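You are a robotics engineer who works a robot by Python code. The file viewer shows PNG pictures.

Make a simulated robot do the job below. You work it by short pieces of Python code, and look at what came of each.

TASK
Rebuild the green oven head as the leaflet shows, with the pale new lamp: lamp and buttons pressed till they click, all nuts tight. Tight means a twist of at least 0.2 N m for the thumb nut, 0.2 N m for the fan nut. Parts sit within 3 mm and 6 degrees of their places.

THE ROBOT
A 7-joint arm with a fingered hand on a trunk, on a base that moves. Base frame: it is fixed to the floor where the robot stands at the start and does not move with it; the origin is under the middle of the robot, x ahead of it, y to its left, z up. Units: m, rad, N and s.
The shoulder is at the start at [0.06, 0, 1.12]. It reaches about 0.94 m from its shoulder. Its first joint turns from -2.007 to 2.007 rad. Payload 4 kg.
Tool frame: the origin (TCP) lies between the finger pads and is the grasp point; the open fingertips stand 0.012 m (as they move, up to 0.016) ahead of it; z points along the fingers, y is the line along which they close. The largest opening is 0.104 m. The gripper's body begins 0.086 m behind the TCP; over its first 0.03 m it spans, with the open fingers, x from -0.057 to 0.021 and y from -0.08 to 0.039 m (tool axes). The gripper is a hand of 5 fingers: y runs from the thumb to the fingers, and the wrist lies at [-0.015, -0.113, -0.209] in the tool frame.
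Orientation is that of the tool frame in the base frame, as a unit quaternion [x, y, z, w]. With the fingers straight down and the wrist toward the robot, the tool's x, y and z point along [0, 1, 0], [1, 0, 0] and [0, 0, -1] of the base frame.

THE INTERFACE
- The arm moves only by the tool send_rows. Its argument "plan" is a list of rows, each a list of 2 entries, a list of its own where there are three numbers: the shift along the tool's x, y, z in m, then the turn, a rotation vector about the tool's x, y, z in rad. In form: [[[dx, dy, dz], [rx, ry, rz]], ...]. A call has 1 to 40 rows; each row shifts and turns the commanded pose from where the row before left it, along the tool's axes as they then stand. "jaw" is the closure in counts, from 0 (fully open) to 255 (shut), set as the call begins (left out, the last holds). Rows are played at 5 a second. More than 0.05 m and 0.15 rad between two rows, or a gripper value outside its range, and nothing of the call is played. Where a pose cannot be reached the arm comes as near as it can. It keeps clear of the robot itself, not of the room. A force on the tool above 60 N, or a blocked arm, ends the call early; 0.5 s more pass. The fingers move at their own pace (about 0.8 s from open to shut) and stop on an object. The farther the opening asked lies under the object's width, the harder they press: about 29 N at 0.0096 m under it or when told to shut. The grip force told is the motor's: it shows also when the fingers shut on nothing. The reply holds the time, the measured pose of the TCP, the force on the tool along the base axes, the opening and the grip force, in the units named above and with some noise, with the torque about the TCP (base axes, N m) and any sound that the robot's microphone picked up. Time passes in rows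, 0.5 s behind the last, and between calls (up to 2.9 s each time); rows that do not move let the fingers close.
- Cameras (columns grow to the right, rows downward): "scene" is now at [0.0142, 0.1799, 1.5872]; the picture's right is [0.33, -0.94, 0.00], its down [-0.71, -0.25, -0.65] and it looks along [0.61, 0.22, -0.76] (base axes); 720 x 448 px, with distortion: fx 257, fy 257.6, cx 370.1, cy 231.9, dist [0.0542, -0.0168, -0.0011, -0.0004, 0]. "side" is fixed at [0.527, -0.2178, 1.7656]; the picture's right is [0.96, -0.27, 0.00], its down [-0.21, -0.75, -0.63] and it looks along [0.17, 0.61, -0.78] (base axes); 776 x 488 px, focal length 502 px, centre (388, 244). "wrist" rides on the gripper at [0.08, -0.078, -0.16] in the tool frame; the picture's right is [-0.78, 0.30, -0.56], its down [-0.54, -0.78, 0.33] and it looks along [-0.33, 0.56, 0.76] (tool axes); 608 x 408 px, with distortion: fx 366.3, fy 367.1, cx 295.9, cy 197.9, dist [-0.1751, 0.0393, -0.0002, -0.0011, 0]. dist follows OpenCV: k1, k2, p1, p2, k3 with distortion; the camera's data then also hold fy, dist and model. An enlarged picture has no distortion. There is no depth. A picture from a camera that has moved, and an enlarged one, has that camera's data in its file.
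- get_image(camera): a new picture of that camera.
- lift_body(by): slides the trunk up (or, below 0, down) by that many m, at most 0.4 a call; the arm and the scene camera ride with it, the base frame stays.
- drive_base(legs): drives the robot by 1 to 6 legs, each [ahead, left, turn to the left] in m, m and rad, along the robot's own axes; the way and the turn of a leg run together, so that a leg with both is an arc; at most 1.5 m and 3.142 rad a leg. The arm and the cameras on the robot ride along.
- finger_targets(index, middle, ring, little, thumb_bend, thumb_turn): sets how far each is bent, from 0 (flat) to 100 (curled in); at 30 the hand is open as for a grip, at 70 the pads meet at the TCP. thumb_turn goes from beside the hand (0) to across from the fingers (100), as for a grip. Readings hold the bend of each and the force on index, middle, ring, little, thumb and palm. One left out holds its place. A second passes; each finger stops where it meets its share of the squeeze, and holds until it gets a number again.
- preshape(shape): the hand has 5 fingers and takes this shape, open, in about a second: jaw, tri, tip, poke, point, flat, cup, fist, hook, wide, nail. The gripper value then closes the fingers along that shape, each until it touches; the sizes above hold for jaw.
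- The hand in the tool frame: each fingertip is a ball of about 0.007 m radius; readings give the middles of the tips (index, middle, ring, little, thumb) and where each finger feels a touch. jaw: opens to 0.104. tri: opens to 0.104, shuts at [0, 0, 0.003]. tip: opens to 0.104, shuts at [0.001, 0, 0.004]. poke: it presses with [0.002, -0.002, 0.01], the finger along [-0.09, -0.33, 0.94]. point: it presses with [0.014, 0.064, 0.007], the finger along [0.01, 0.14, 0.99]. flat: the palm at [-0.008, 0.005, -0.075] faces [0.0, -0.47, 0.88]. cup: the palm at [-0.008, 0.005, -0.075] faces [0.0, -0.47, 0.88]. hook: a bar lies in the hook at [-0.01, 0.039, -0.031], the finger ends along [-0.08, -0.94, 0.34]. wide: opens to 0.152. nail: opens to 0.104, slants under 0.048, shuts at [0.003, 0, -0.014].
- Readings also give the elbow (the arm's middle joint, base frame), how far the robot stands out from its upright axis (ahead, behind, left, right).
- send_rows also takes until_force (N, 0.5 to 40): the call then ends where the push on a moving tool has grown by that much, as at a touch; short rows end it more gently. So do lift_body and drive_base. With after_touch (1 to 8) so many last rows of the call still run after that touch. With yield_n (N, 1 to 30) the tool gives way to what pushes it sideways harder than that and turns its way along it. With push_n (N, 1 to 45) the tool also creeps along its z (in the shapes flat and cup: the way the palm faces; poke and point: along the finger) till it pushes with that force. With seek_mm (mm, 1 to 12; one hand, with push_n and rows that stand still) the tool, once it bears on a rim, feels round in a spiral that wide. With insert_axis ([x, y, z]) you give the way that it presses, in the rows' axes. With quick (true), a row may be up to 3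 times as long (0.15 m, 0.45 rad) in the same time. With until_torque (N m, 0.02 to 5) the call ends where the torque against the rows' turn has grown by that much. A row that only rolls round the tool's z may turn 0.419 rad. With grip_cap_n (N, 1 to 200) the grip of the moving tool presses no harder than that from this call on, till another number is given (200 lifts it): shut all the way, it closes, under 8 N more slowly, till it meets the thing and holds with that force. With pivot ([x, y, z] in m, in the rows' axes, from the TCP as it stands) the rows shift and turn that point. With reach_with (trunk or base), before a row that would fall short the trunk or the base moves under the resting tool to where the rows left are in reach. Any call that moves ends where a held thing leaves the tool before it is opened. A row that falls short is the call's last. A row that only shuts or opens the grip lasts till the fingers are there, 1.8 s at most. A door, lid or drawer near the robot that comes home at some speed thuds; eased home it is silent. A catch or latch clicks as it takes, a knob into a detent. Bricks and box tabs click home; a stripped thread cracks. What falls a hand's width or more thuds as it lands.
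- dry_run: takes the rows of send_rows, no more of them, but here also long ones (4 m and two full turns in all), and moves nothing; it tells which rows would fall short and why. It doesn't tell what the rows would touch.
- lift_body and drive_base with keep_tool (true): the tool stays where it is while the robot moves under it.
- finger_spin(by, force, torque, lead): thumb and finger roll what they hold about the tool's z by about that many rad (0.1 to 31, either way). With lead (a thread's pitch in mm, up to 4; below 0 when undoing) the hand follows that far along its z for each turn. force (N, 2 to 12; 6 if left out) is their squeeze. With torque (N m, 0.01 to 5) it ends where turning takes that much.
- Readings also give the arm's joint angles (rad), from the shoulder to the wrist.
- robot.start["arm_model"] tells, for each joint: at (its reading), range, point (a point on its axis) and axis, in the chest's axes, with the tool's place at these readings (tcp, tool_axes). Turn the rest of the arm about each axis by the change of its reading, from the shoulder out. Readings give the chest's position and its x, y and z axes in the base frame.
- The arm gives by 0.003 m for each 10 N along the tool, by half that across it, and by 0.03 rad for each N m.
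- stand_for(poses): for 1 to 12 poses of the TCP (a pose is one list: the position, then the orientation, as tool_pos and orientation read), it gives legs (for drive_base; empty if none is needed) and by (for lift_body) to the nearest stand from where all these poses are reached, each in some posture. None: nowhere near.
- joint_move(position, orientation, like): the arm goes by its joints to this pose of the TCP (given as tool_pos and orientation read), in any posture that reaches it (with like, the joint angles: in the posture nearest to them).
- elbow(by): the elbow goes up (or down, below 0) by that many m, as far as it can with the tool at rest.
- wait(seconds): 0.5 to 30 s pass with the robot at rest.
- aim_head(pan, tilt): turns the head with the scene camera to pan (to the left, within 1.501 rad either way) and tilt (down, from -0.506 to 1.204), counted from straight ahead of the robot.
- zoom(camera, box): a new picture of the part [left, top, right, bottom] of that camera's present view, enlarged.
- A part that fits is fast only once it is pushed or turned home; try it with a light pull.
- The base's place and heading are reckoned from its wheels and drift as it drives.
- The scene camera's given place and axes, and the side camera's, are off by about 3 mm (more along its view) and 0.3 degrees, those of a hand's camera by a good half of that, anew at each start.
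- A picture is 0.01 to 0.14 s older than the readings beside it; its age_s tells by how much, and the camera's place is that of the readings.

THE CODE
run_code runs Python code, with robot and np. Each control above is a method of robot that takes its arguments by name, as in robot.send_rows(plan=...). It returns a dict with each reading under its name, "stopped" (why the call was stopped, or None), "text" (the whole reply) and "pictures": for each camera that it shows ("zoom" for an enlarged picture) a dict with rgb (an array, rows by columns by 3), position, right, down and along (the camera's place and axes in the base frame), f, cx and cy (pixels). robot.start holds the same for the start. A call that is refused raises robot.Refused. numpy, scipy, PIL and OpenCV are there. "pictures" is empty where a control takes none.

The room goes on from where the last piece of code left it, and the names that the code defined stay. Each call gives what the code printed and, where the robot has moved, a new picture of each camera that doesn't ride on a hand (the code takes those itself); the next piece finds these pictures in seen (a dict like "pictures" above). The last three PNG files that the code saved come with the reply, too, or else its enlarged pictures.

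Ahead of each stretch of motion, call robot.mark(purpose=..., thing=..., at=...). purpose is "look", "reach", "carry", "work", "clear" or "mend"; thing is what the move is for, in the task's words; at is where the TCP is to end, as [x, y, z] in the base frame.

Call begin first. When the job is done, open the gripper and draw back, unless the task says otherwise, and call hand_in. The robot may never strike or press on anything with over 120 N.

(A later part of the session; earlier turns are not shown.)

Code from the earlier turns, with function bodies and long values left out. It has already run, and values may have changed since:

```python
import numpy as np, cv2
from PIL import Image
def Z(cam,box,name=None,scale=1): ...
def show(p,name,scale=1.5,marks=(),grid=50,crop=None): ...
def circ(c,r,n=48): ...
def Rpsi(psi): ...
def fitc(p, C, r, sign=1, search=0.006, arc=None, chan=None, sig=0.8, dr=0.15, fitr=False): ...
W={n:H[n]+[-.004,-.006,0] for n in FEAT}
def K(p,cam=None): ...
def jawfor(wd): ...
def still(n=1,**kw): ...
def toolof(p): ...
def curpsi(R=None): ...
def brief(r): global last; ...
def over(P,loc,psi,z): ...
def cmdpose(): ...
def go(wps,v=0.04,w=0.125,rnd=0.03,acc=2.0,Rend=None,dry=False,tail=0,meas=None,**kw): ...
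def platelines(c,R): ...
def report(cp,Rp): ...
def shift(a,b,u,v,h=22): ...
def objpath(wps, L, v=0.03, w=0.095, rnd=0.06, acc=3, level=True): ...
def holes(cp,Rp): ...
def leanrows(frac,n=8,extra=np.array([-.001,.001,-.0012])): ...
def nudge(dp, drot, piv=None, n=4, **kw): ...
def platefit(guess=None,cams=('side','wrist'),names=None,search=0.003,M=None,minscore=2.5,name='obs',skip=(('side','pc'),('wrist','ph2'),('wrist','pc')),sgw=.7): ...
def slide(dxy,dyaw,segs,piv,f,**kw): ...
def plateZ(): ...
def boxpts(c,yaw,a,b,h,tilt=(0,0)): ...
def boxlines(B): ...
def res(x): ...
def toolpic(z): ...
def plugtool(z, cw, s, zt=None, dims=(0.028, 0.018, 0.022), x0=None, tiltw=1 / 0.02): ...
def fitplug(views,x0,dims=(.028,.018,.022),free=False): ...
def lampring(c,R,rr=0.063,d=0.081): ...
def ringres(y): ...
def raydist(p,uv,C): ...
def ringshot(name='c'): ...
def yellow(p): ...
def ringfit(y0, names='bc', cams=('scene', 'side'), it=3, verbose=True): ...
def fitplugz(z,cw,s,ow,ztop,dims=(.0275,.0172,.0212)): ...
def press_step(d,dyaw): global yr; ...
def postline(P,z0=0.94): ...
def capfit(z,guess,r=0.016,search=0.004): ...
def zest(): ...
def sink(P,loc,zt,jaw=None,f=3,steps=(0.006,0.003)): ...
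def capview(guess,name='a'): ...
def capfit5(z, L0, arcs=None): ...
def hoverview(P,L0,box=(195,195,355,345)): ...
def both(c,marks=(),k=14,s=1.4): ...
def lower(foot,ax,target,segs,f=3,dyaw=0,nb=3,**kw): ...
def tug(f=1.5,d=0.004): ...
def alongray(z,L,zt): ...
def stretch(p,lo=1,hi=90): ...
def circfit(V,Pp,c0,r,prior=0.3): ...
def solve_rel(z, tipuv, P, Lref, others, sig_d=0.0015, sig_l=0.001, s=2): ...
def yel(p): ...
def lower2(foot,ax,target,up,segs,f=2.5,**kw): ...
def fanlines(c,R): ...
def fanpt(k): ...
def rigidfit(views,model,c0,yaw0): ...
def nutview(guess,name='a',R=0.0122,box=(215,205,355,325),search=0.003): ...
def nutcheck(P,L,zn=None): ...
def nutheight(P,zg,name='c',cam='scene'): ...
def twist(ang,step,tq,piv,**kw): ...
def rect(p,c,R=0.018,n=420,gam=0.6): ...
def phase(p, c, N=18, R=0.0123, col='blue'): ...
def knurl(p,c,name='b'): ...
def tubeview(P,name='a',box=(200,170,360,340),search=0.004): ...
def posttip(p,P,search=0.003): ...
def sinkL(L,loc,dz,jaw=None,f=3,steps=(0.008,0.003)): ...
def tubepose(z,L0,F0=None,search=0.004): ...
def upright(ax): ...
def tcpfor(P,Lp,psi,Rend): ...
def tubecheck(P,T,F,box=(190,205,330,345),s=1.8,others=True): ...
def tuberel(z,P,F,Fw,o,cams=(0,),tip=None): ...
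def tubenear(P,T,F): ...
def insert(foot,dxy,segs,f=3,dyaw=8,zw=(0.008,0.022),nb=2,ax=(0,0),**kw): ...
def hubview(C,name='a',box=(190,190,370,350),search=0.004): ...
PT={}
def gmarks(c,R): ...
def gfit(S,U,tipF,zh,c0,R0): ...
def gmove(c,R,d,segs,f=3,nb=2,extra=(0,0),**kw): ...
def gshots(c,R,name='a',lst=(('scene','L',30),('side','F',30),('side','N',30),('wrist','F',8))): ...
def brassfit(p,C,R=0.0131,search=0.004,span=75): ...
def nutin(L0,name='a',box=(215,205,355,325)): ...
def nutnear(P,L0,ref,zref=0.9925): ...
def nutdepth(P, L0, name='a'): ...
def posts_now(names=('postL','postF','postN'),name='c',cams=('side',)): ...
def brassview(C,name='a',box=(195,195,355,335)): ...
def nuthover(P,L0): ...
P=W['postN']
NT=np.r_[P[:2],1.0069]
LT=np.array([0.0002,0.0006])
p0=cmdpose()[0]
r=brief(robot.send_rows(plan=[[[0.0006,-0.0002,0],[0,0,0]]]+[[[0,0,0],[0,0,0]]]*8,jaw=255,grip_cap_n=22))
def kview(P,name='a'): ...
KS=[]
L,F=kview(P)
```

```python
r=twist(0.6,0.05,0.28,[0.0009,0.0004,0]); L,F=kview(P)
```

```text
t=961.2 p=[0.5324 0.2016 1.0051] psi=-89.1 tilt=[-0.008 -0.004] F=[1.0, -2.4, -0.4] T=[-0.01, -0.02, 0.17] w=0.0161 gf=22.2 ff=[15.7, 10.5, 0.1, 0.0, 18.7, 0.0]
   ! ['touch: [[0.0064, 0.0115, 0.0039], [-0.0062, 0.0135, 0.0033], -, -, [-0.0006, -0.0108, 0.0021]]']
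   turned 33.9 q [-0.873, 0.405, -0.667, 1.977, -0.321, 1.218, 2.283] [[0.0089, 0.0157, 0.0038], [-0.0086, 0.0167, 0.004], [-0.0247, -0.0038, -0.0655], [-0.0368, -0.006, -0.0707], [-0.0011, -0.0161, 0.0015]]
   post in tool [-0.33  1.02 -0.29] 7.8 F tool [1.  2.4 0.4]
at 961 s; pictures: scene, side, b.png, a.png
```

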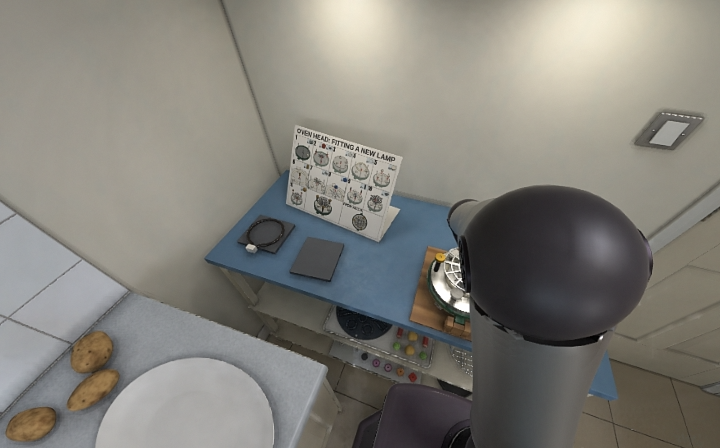

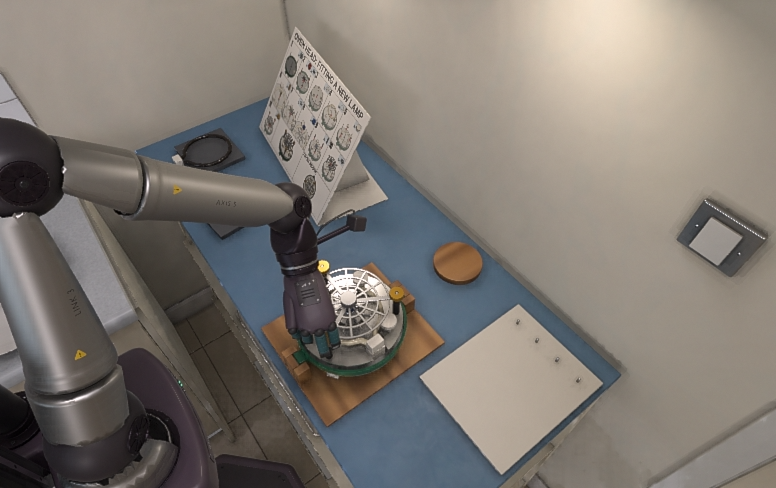

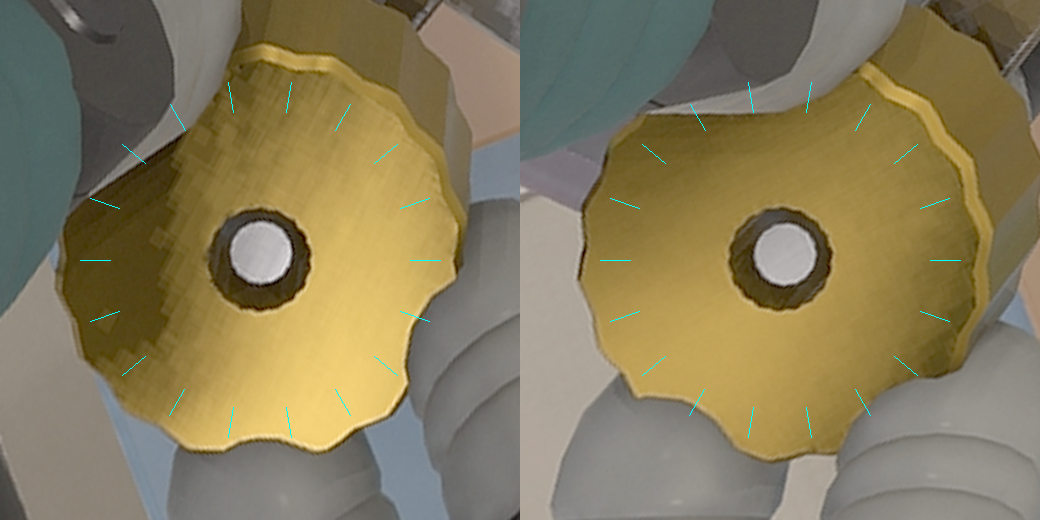

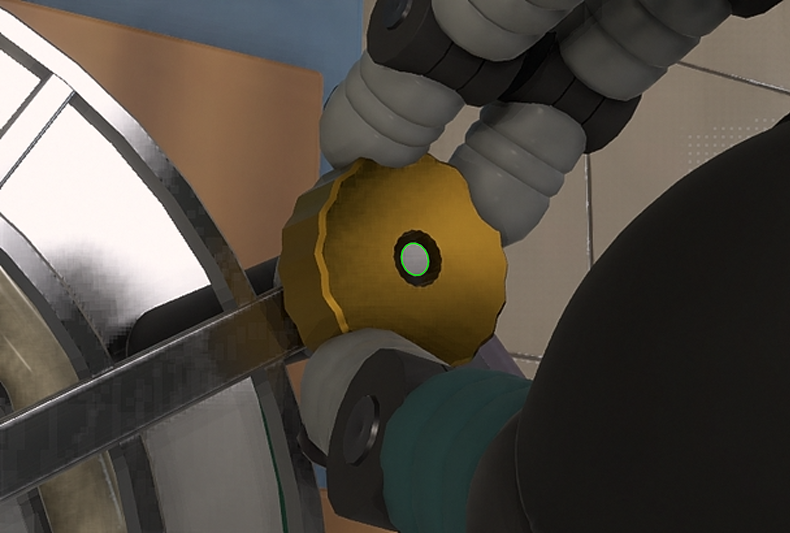

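```python
r=twist(0.44,0.04,0.13,[0.0,0.0006,0],grip_cap_n=25); L,F=kview(P)
```

```text
t=964.5 p=[0.5328 0.2012 1.0064] psi=-114.0 tilt=[-0.006  0.001] F=[1.1, -2.6, 0.5] T=[-0.05, -0.05, 0.34] w=0.016 gf=25.4 ff=[19.0, 12.0, 0.0, 0.0, 22.8, 0.0]
   ! ['touch: [[0.0045, 0.0124, 0.004], [-0.0069, 0.0121, 0.0027], -, -, [0.0004, -0.0119, 0.0032]]']
   turned 24.9 q [-0.785, 0.513, -0.702, 1.85, -0.094, 1.393, 2.456] [[0.0081, 0.0156, 0.0035], [-0.0107, 0.0159, 0.0028], [-0.0247, -0.0038, -0.0655], [-0.0368, -0.006, -0.0707], [-0.0009, -0.0163, 0.0028]]
   post in tool [-1.53  0.99 -0.12] 4.6 F tool [ 2.1  1.9 -0.5]
at 965 s; pictures: scene, side, b.png, a.png
```

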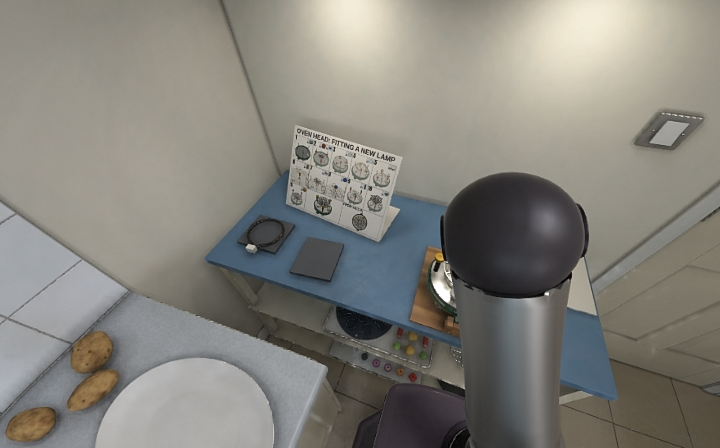

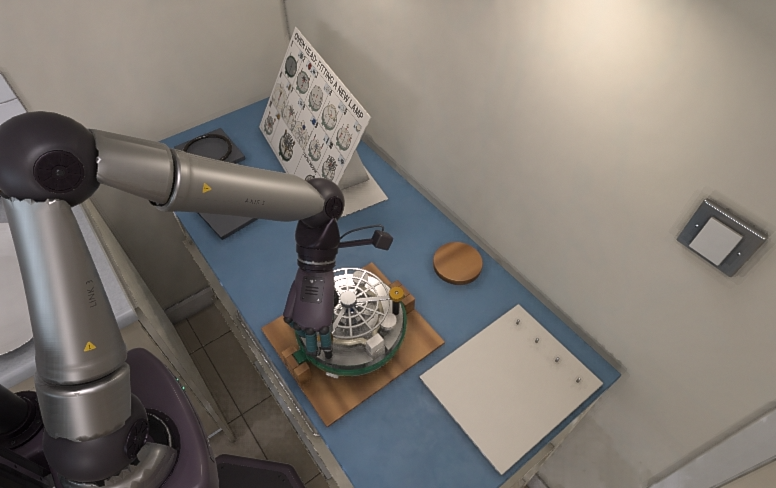

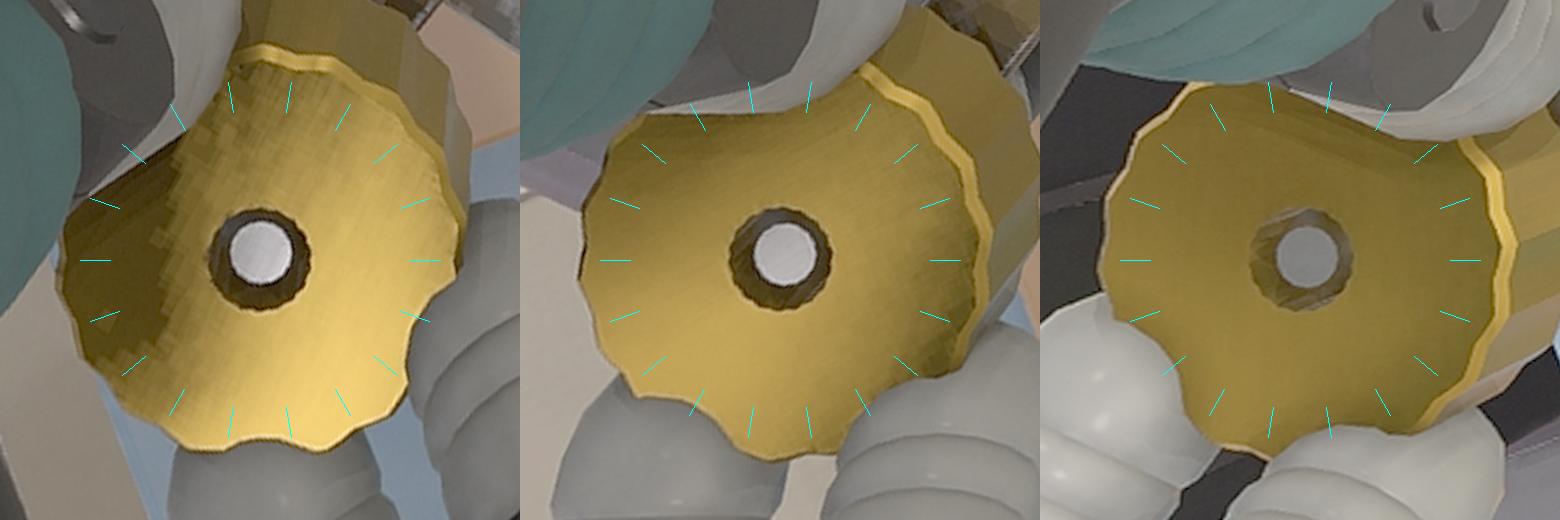

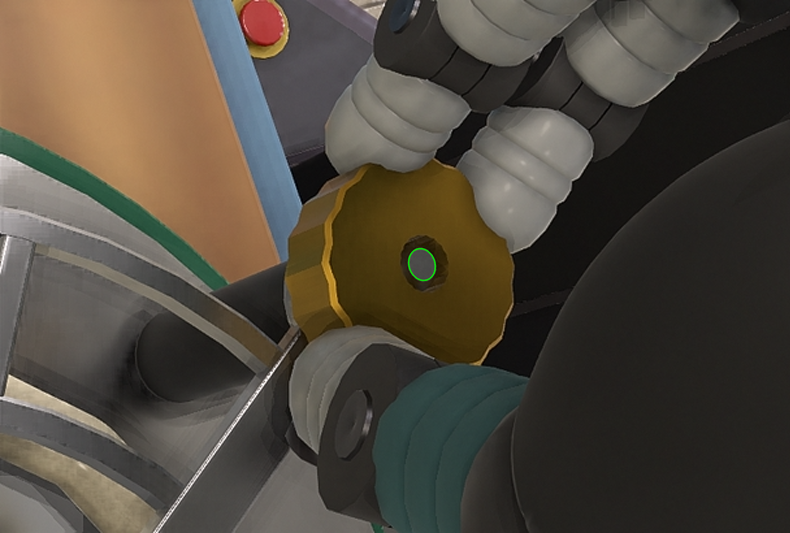

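```python
Tz=[still(1)['wrist_torque'][2] for i in range(2)]; print('Tz',Tz)
assert np.mean(Tz)>0.25
robot.mark(purpose='clear',thing='thumb nut',at=[*P[:2],1.035])
r=still(1,jaw=jawfor(0.044))
P=W['postF']; NT=np.r_[P[:2],1.0069]; psi=-45; t=over(P,LT,psi,1.028); p0=cmdpose()[0]
robot.mark(purpose='reach',thing='thumb nut',at=over(P,LT,psi,1.006)[:3])
r=go([[p0[0],p0[1],1.04,-112],[t[0]-0.012,t[1]-0.005,1.04,psi-3],t],meas=False,rnd=0.015)
z,L=brassview(NT)
posts_now()
```

```text
t=964.8 p=[0.5329 0.2012 1.0064] psi=-114.1 tilt=[-0.005  0.003] F=[1.2, -2.1, -0.2] T=[0.0, -0.02, 0.32] w=0.016 gf=25.0 ff=[18.9, 12.0, 0.1, 0.1, 22.8, 0.0]
   ! ['mean force: [0.9, -2.42, 0.85]', 'touch: [[0.0052, 0.0117, 0.0036], [-0.0073, 0.0124, 0.003], -, -, [-0.0006, -0.012, 0.0033]]']
t=965.3 p=[0.5328 0.2012 1.0065] psi=-114.1 tilt=[-0.005  0.003] F=[1.9, -2.7, -0.7] T=[-0.03, -0.04, 0.3] w=0.016 gf=25.4 ff=[18.7, 11.9, 0.0, 0.0, 23.1, 0.0]
   ! ['mean force: [1.29, -2.04, 0.35]', 'touch: [[0.0048, 0.0122, 0.0038], [-0.0067, 0.0121, 0.0031], -, -, [0.0006, -0.0121, 0.0035]]']
Tz [0.32, 0.3]
t=966.9 p=[0.533  0.2028 1.0052] psi=-114.6 tilt=[-0.005  0.003] F=[0.9, -0.2, 1.6] T=[-0.06, 0.01, 0.04] w=0.0446 gf=0.1 ff=[0.0, 0.1, 0.0, 0.1, 0.1, 0.1]
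   ! ['mean force: [0.67, -0.53, -0.22]']
t=970.0 p=[0.6756 0.2551 1.0282] psi=-45.0 tilt=[ 0.002 -0.006] F=[0.1, -0.5, 0.4] T=[-0.01, 0.0, 0.02] w=0.0446 gf=0.1 ff=[0.0, 0.0, 0.1, 0.0, 0.0, 0.1]
   q [-0.663, 0.487, -0.559, 1.747, -0.496, 0.866, 1.625]
nut in tool [-0.31 -0.33 21.78] 3.5 z 1.0287 1.0282 1.0279
side postL [0.19 0.69 0.  ] 9.7
side postF [0.43 2.12 0.  ] 0.9
side postN [-0.63  0.9   0.  ] 6.3
at 970 s; pictures: scene, side, a.png, c.png
```

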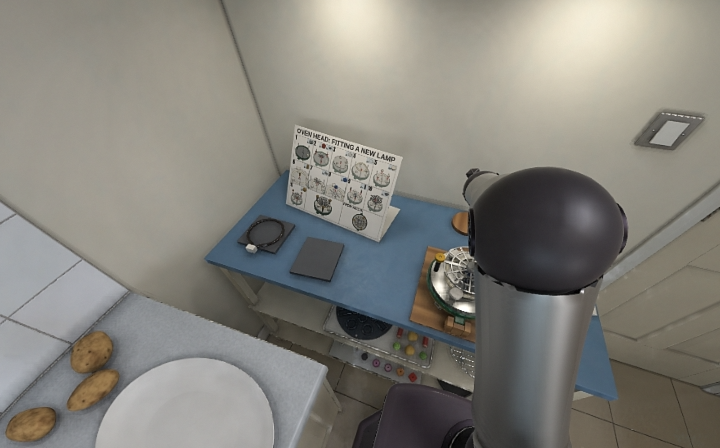

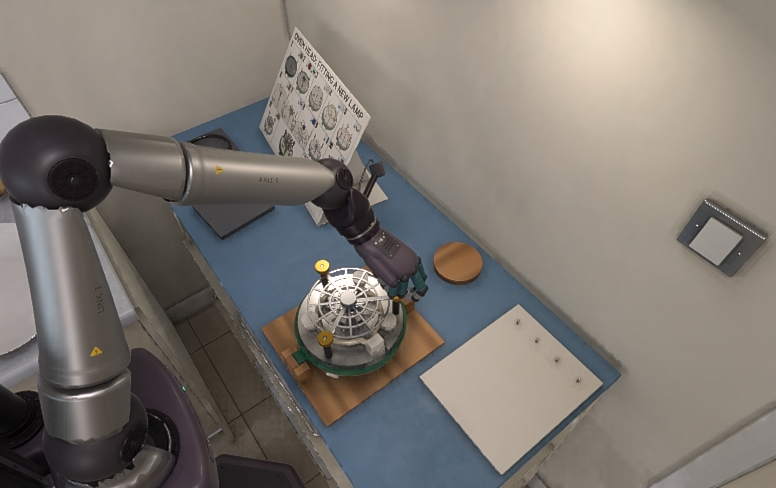

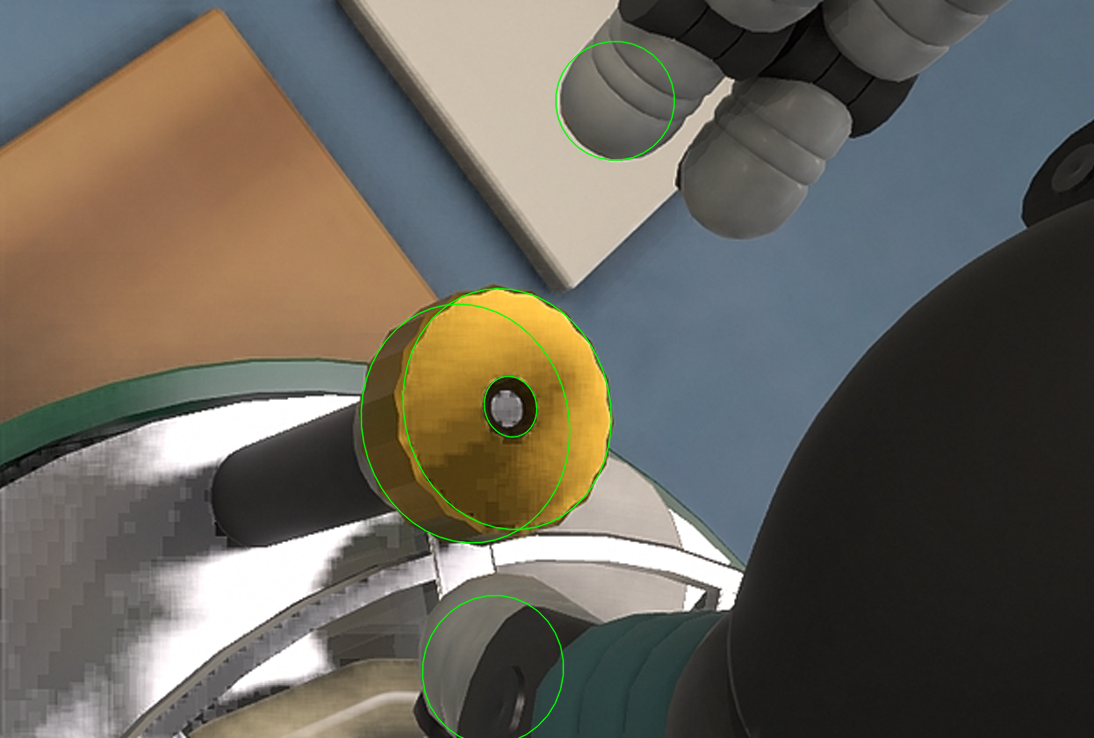

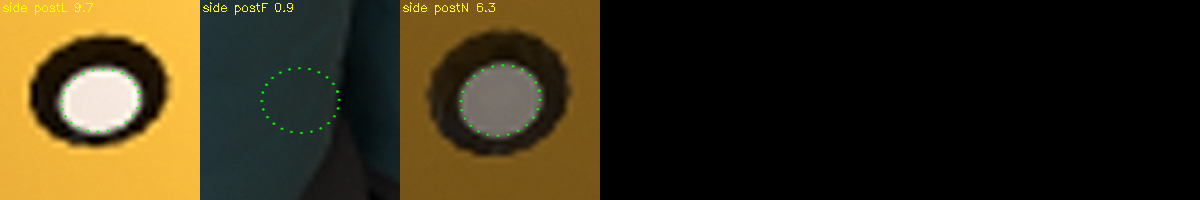

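```python
W['postL']=PT['postL']['side']; W['postN']=PT['postN']['side']
r=sinkL(L,LT,zest()-1.0062,steps=(0.006,0.003))
z,L=brassview(NT,box=(215,205,355,325)); print(last['fingertips'])
```

```text
err [-1.02  0.3 ] down 22.2
t=971.5 p=[0.6754 0.2566 1.0059] psi=-45.0 tilt=[ 0.003 -0.003] F=[-0.1, 0.7, -0.4] T=[-0.03, 0.05, -0.01] w=0.0446 gf=0.1 ff=[0.0, 0.1, 0.0, 0.1, 0.0, 0.0]
nut in tool [-0.21  0.52 -0.89] 3.6 z 1.006 1.0059 1.0059
[[0.0089, 0.0289, 0.004], [-0.0087, 0.0292, 0.0043], [-0.0251, -0.0069, -0.0553], [-0.0365, -0.0084, -0.0623], [0.0003, -0.0315, 0.0028]]
at 971 s; pictures: scene, side, a.png
```

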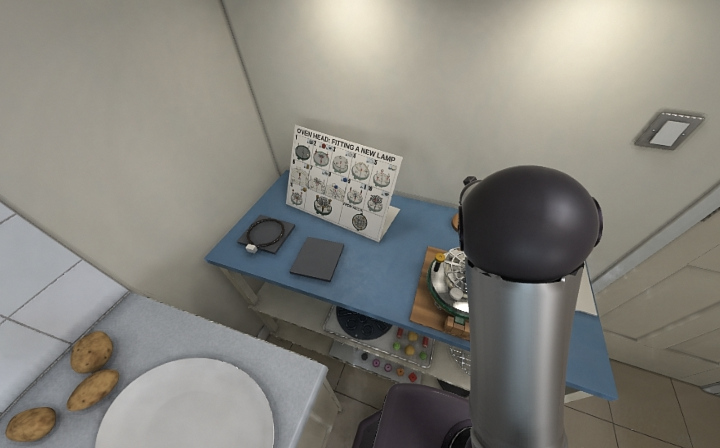

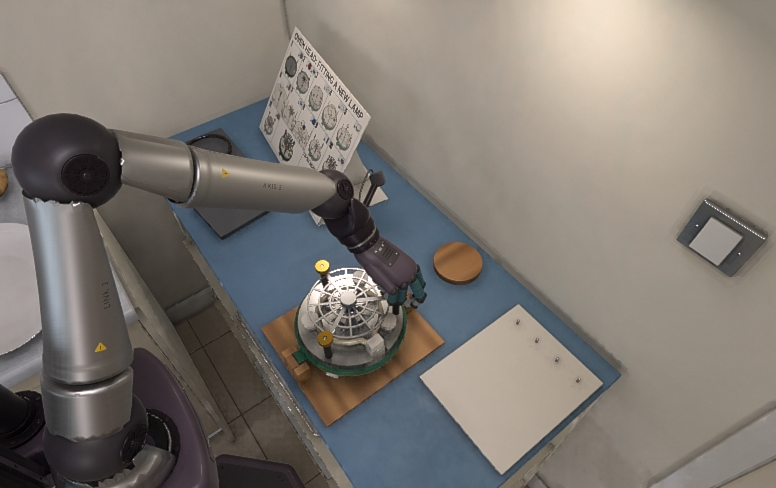

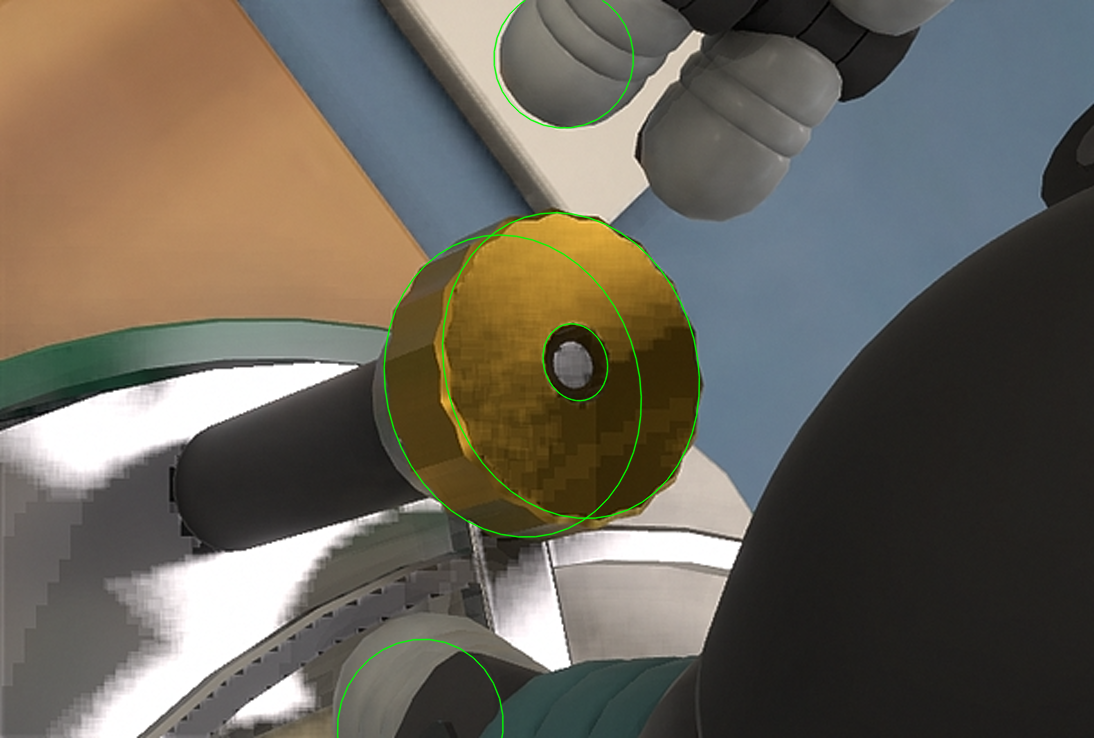

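```python
print(P,NT,LT, zest(), curpsi())
```

```text
[0.6755 0.2551 1.0062] [0.6755 0.2551 1.0069] [0.0002 0.0006] 1.0061033323896051 -44.971774702364996
at 971 s; pictures: scene, side
```

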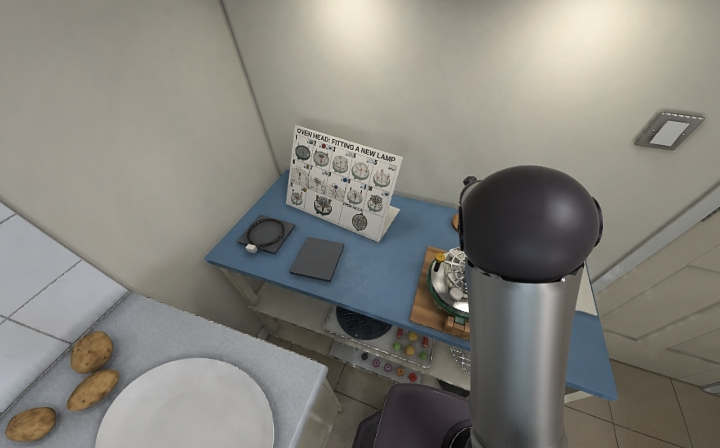

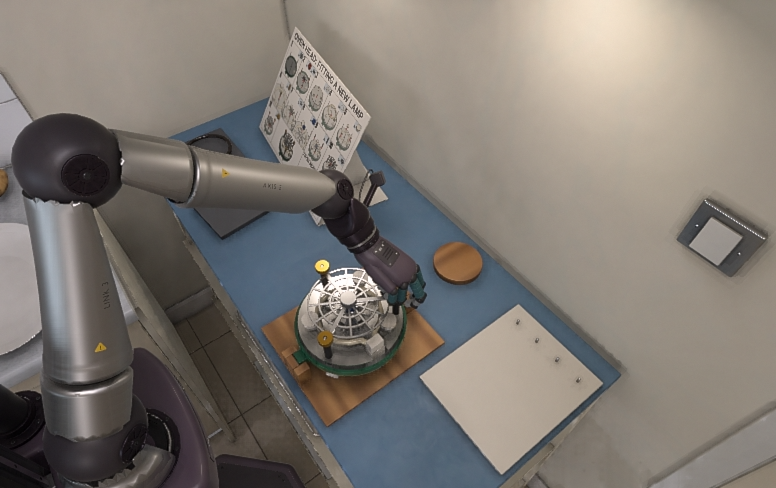

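```python
robot.mark(purpose='work',thing='thumb nut',at=[0.6754,0.2566,1.006])
brief(robot.send_rows(plan=[[[-0.0004,0,0],[0,0,0]]]+[[[0,0,0],[0,0,0]]]*8,jaw=255,grip_cap_n=22))
print(last['fingertips'],last['joint angles'])
KS=[]; L,F=kview(P)
```

```text
t=974.6 p=[0.6741 0.2557 1.0061] psi=-45.0 tilt=[ 0.001 -0.002] F=[-0.2, -0.7, 1.0] T=[-0.02, -0.01, -0.03] w=0.019 gf=15.6 ff=[5.9, 6.9, 0.0, 0.0, 13.4, 0.2]
   ! ['mean force: [-0.26, -0.88, 0.1]', 'touch: [[0.0055, 0.0128, 0.0033], [-0.0062, 0.0138, 0.0043], -, -, [-0.0002, -0.0116, 0.0034]]']
[[0.0087, 0.0157, 0.0043], [-0.0084, 0.0156, 0.0044], [-0.0246, -0.0048, -0.0653], [-0.0369, -0.0064, -0.071], [-0.0007, -0.0159, 0.0029]] [-0.665, 0.529, -0.56, 1.773, -0.497, 0.812, 1.663]
   post in tool [-0.03  1.67 -0.16] 6.9 F tool [-0.6  0.4 -1. ]
at 975 s; pictures: scene, side, b.png, a.png
```

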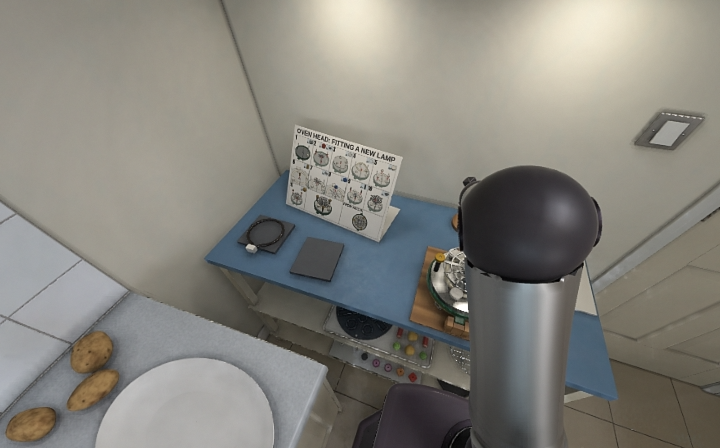

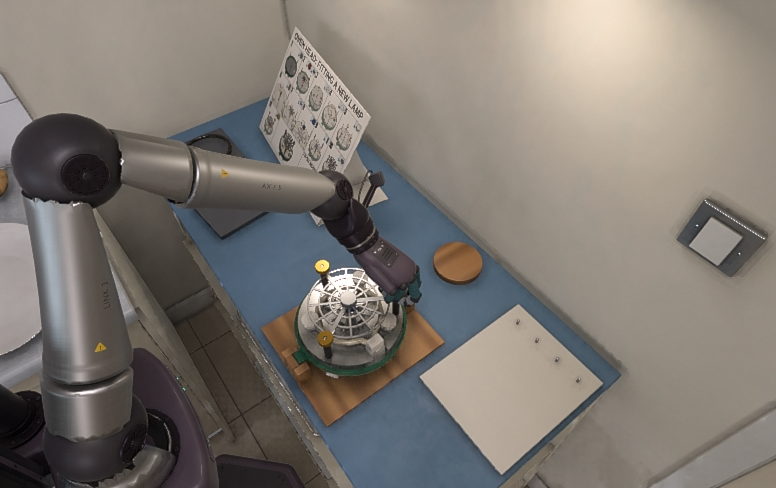

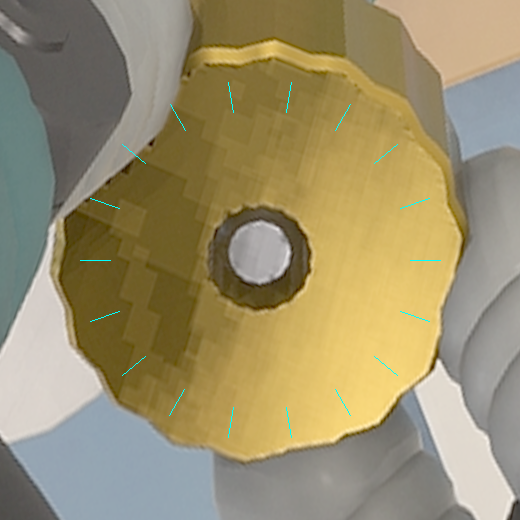

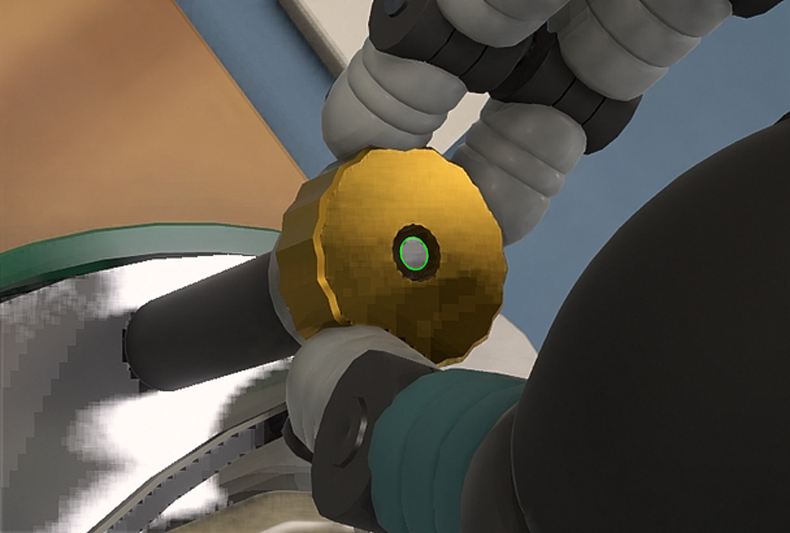

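```python
twist(0.6,0.05,0.28,[L[0],L[1],0])
L,F=kview(P)
```

```text
t=978.2 p=[0.6742 0.2555 1.0059] psi=-71.1 tilt=[-0.008 -0.003] F=[-3.7, -2.4, 0.6] T=[-0.04, 0.01, 0.3] w=0.0167 gf=21.2 ff=[13.7, 8.2, 0.0, 0.1, 24.2, 0.1]
   ! ['touch: [[0.0076, 0.01, 0.003], [-0.0067, 0.011, 0.003], -, -, [-0.0008, -0.0122, 0.0023]]', 'stopped in row 10: the torque grew by the amount asked; the commanded pose is now the measured one']
   turned 26.1 q [-0.66, 0.665, -0.595, 1.58, -0.318, 1.133, 1.902] [[0.0087, 0.0145, 0.0042], [-0.0091, 0.0149, 0.0036], [-0.0248, -0.0042, -0.064], [-0.0369, -0.0064, -0.071], [-0.0035, -0.0158, 0.0009]]
   post in tool [ 1.51  0.2  -2.46] 10.7 F tool [-4.3  1.1 -0.6]
at 978 s; pictures: scene, side, b.png, a.png
```

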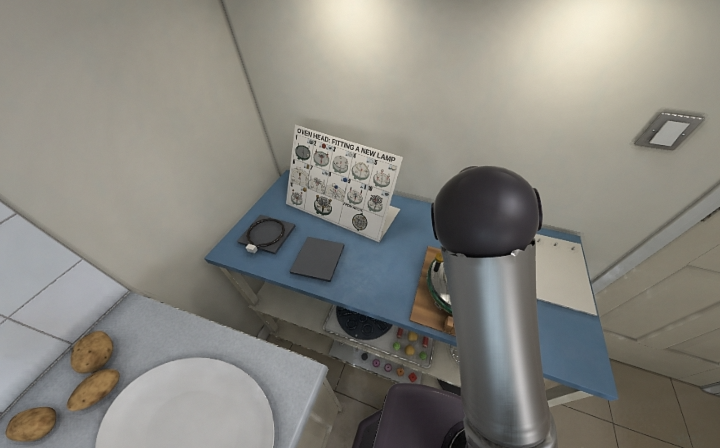

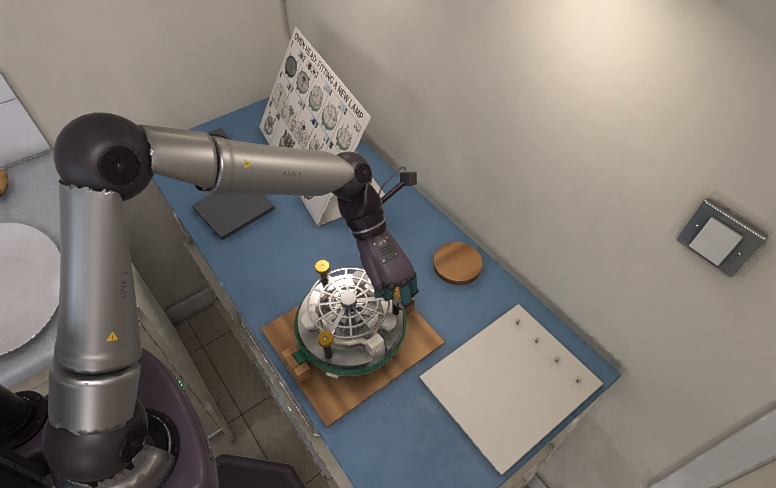

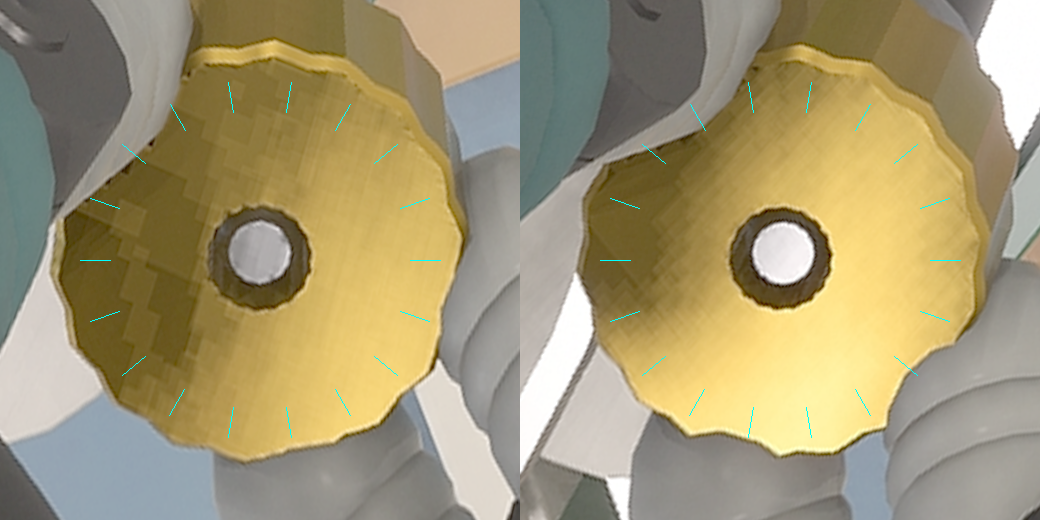

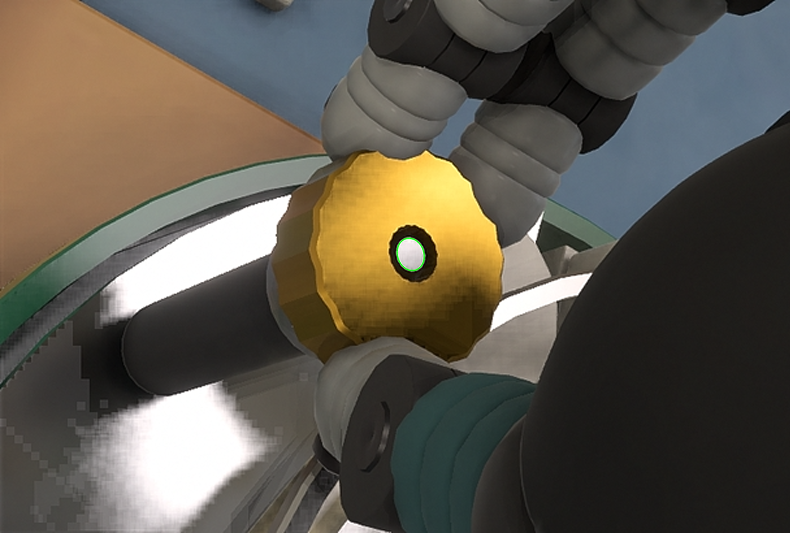

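```python
T=[still(1)['wrist_torque'][2] for _ in range(2)]; print(T,np.mean(T))
```

```text
t=978.6 p=[0.674  0.2554 1.006 ] psi=-71.0 tilt=[-0.008 -0.003] F=[-3.5, -2.6, -0.4] T=[0.02, -0.01, 0.31] w=0.0164 gf=21.9 ff=[14.0, 8.2, 0.0, 0.1, 24.8, 0.1]
   ! ['mean force: [-3.92, -1.6, 0.03]', 'touch: [[0.0079, 0.0116, 0.0041], [-0.0069, 0.0108, 0.003], -, -, [-0.0014, -0.0118, 0.0019]]']
t=978.9 p=[0.674  0.2554 1.006 ] psi=-71.0 tilt=[-0.008 -0.003] F=[-3.9, -2.3, 0.4] T=[0.0, 0.0, 0.33] w=0.0163 gf=22.2 ff=[13.8, 8.4, 0.0, 0.0, 24.7, 0.0]
   ! ['mean force: [-3.9, -2.51, -0.5]', 'touch: [[0.0071, 0.0121, 0.0046], [-0.0072, 0.0112, 0.0021], -, -, [-0.0013, -0.0121, 0.002]]']
[0.31, 0.33] 0.32
at 979 s; pictures: scene, side
```

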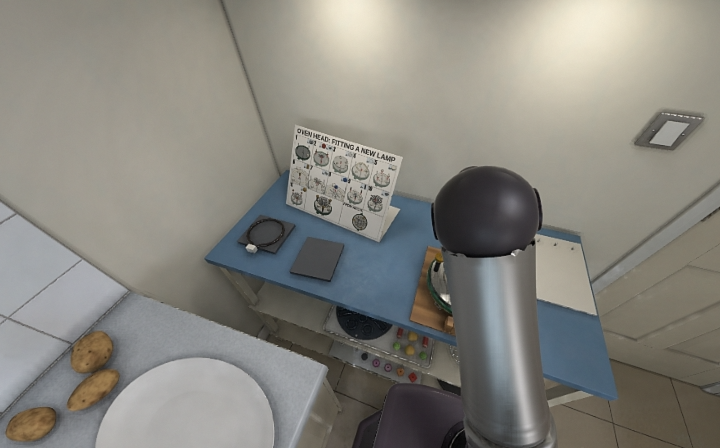

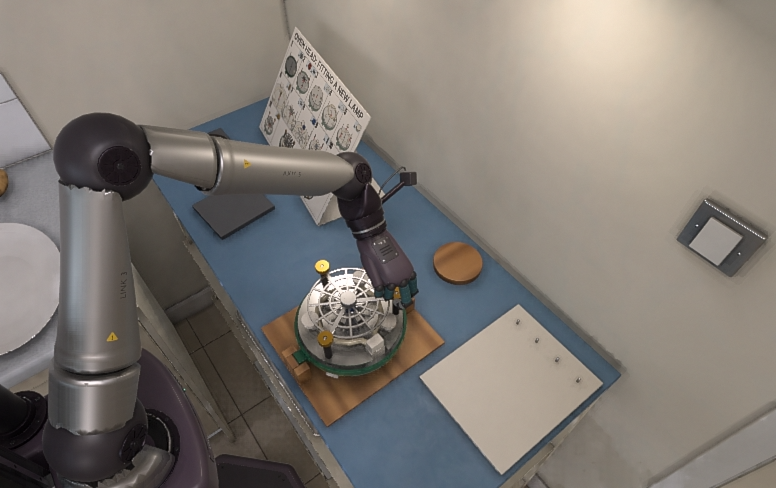

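```python
PL=W['postL']; print(PL)
for psi in (0,-10,-15,-22,-30):
    t=over(PL,LT,psi,1.028); p0=cmdpose()[0]
    try:
        r=go([[p0[0],p0[1],1.04,curpsi()],[t[0]+0.006,t[1]-0.005,1.04,psi],t],meas=False,rnd=0.015,dry=True)
        print(psi,r if isinstance(r,str) else (r or {}).get('text'))
    except Exception as e: print(psi,'ERR',e)
```

```text
[0.5571 0.3517 1.0062]
13 every row is in reach
fingertips at the last pose, as now bent (base frame): [[0.571, 0.361, 1.024], [0.571, 0.343, 1.025], [0.552, 0.327, 1.093], [0.55, 0.315, 1.099], [0.54, 0.349, 1.026]]
0 every row is in reach
fingertips at the last pose, as now bent (base frame): [[0.571, 0.361, 1.024], [0.571, 0.343, 1.025], [0.552, 0.327, 1.093], [0.55, 0.315, 1.099], [0.54, 0.349, 1.026]]
12 every row is in reach
fingertips at the last pose, as now bent (base frame): [[0.572, 0.358, 1.024], [0.569, 0.34, 1.025], [0.548, 0.328, 1.093], [0.544, 0.316, 1.099], [0.54, 0.351, 1.026]]
-10 every row is in reach
fingertips at the last pose, as now bent (base frame): [[0.572, 0.358, 1.024], [0.569, 0.34, 1.025], [0.548, 0.328, 1.093], [0.544, 0.316, 1.099], [0.54, 0.351, 1.026]]
11 every row is in reach
fingertips at the last pose, as now bent (base frame): [[0.573, 0.357, 1.024], [0.568, 0.339, 1.025], [0.546, 0.329, 1.093], [0.541, 0.318, 1.099], [0.54, 0.353, 1.026]]
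-15 every row is in reach
fingertips at the last pose, as now bent (base frame): [[0.573, 0.357, 1.024], [0.568, 0.339, 1.025], [0.546, 0.329, 1.093], [0.541, 0.318, 1.099], [0.54, 0.353, 1.026]]
10 every row is in reach
fingertips at the last pose, as now bent (base frame): [[0.573, 0.355, 1.024], [0.566, 0.338, 1.025], [0.543, 0.33, 1.093], [0.536, 0.32, 1.099], [0.54, 0.355, 1.026]]
-22 every row is in reach
fingertips at the last pose, as now bent (base frame): [[0.573, 0.355, 1.024], [0.566, 0.338, 1.025], [0.543, 0.33, 1.093], [0.536, 0.32, 1.099], [0.54, 0.355, 1.026]]
9 every row is in reach
fingertips at the last pose, as now bent (base frame): [[0.574, 0.352, 1.024], [0.565, 0.337, 1.025], [0.54, 0.332, 1.093], [0.532, 0.323, 1.099], [0.541, 0.357, 1.026]]
-30 every row is in reach
fingertips at the last pose, as now bent (base frame): [[0.574, 0.352, 1.024], [0.565, 0.337, 1.025], [0.54, 0.332, 1.093], [0.532, 0.323, 1.099], [0.541, 0.357, 1.026]]
at 979 s; pictures: scene, side
```

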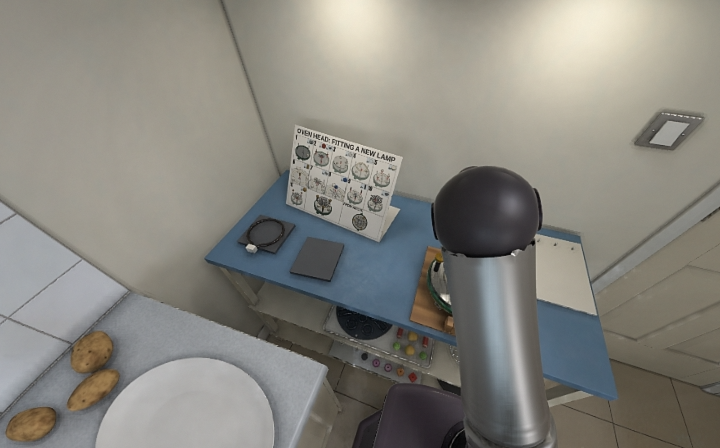

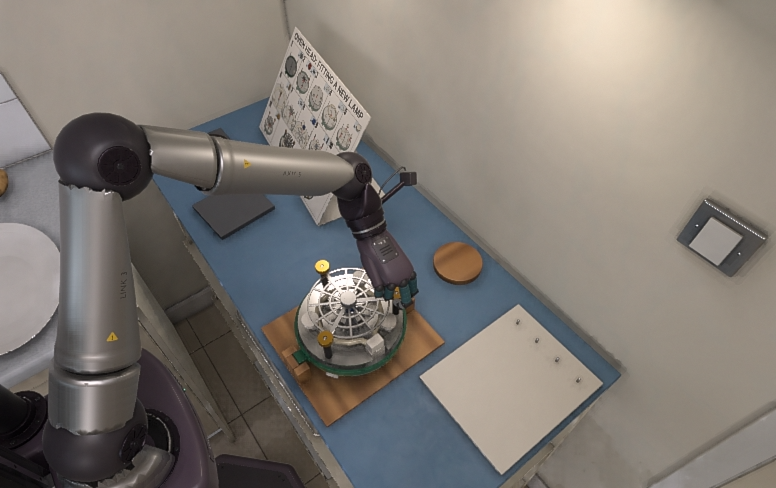

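```python
import cv2
def ray_(c,u,v):
    if 'dist' in c and c['dist'] is not None and np.any(c['dist']):
        Km=np.array([[c['f'],0,c['cx']],[0,c.get('fy',c['f']),c['cy']],[0,0,1]])
        x,y=cv2.undistortPoints(np.array([[[u,v]]],float),Km,np.array(c['dist'],float))[0,0]
    else: x,y=(u-c['cx'])/c['f'],(v-c['cy'])/c['f']
    d=np.array(c['along'])+x*np.array(c['right'])+y*np.array(c['down']); return np.array(c['position']),d/np.linalg.norm(d)
def tri_(rs):
    A=sum(np.eye(3)-np.outer(d,d) for o,d in rs); b=sum((np.eye(3)-np.outer(d,d))@o for o,d in rs); return np.linalg.solve(A,b)
for a,b in (((403,156),(371,115)),((294,125),(296,27)),((379,242),(321,224))):
    print(tri_([ray_(seen['scene'],*a),ray_(seen['side'],*b)]).round(3))
for psi in (-15,-45,-75,-90):
    R=Rpsi(psi); p=np.r_[PL[:2],1.006]
    print(psi,(p+R@[0.08,-0.078,-0.16]).round(3),(p+R@[-0.015,-0.113,-0.209]).round(3))
```

```text
[0.723 0.612 1.131]
[0.634 1.029 1.123]
[0.584 0.588 0.858]
-15 [0.502 0.449 1.166] [0.444 0.366 1.215]
-45 [0.559 0.463 1.166] [0.467 0.421 1.215]
-75 [0.614 0.448 1.166] [0.513 0.457 1.215]
-90 [0.637 0.43  1.166] [0.542 0.465 1.215]
at 979 s; pictures: none, as the robot has not moved
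```

```python
p0=cmdpose()[0]
robot.mark(purpose='clear',thing='thumb nut',at=[float(p0[0]),float(p0[1]),1.04])
still(1,jaw=jawfor(0.044))
P=np.array(W['postL']); NT=np.r_[P[:2],1.0069]; psi=-15
t=over(P,LT,psi,1.028); p0=cmdpose()[0]
robot.mark(purpose='reach',thing='thumb nut',at=[float(t[0]),float(t[1]),1.006])
go([[p0[0],p0[1],1.04,curpsi()],[t[0]+0.006,t[1]-0.005,1.04,psi],t],meas=False,rnd=0.015)
z,L=brassview(NT)
```

```text
t=980.8 p=[0.6744 0.2552 1.0056] psi=-71.0 tilt=[-0.009 -0.006] F=[0.3, -0.2, 0.0] T=[0.0, 0.04, 0.02] w=0.044 gf=0.0 ff=[0.1, 0.0, 0.0, 0.0, 0.1, 0.0]
   ! ['mean force: [-1.33, -0.62, 0.01]']
t=983.5 p=[0.5551 0.352  1.0291] psi=-14.8 tilt=[-0.002 -0.001] F=[0.3, 0.4, 0.0] T=[0.02, 0.01, 0.02] w=0.0436 gf=0.0 ff=[0.1, 0.1, 0.1, 0.0, 0.0, 0.1]
   q [-0.976, 0.271, -0.48, 2.012, -0.719, 0.733, 1.651]
nut in tool [ 0.46  1.36 22.02] 3.6 z 1.0289 1.0291 1.028
at 984 s; pictures: scene, side, a.png
```

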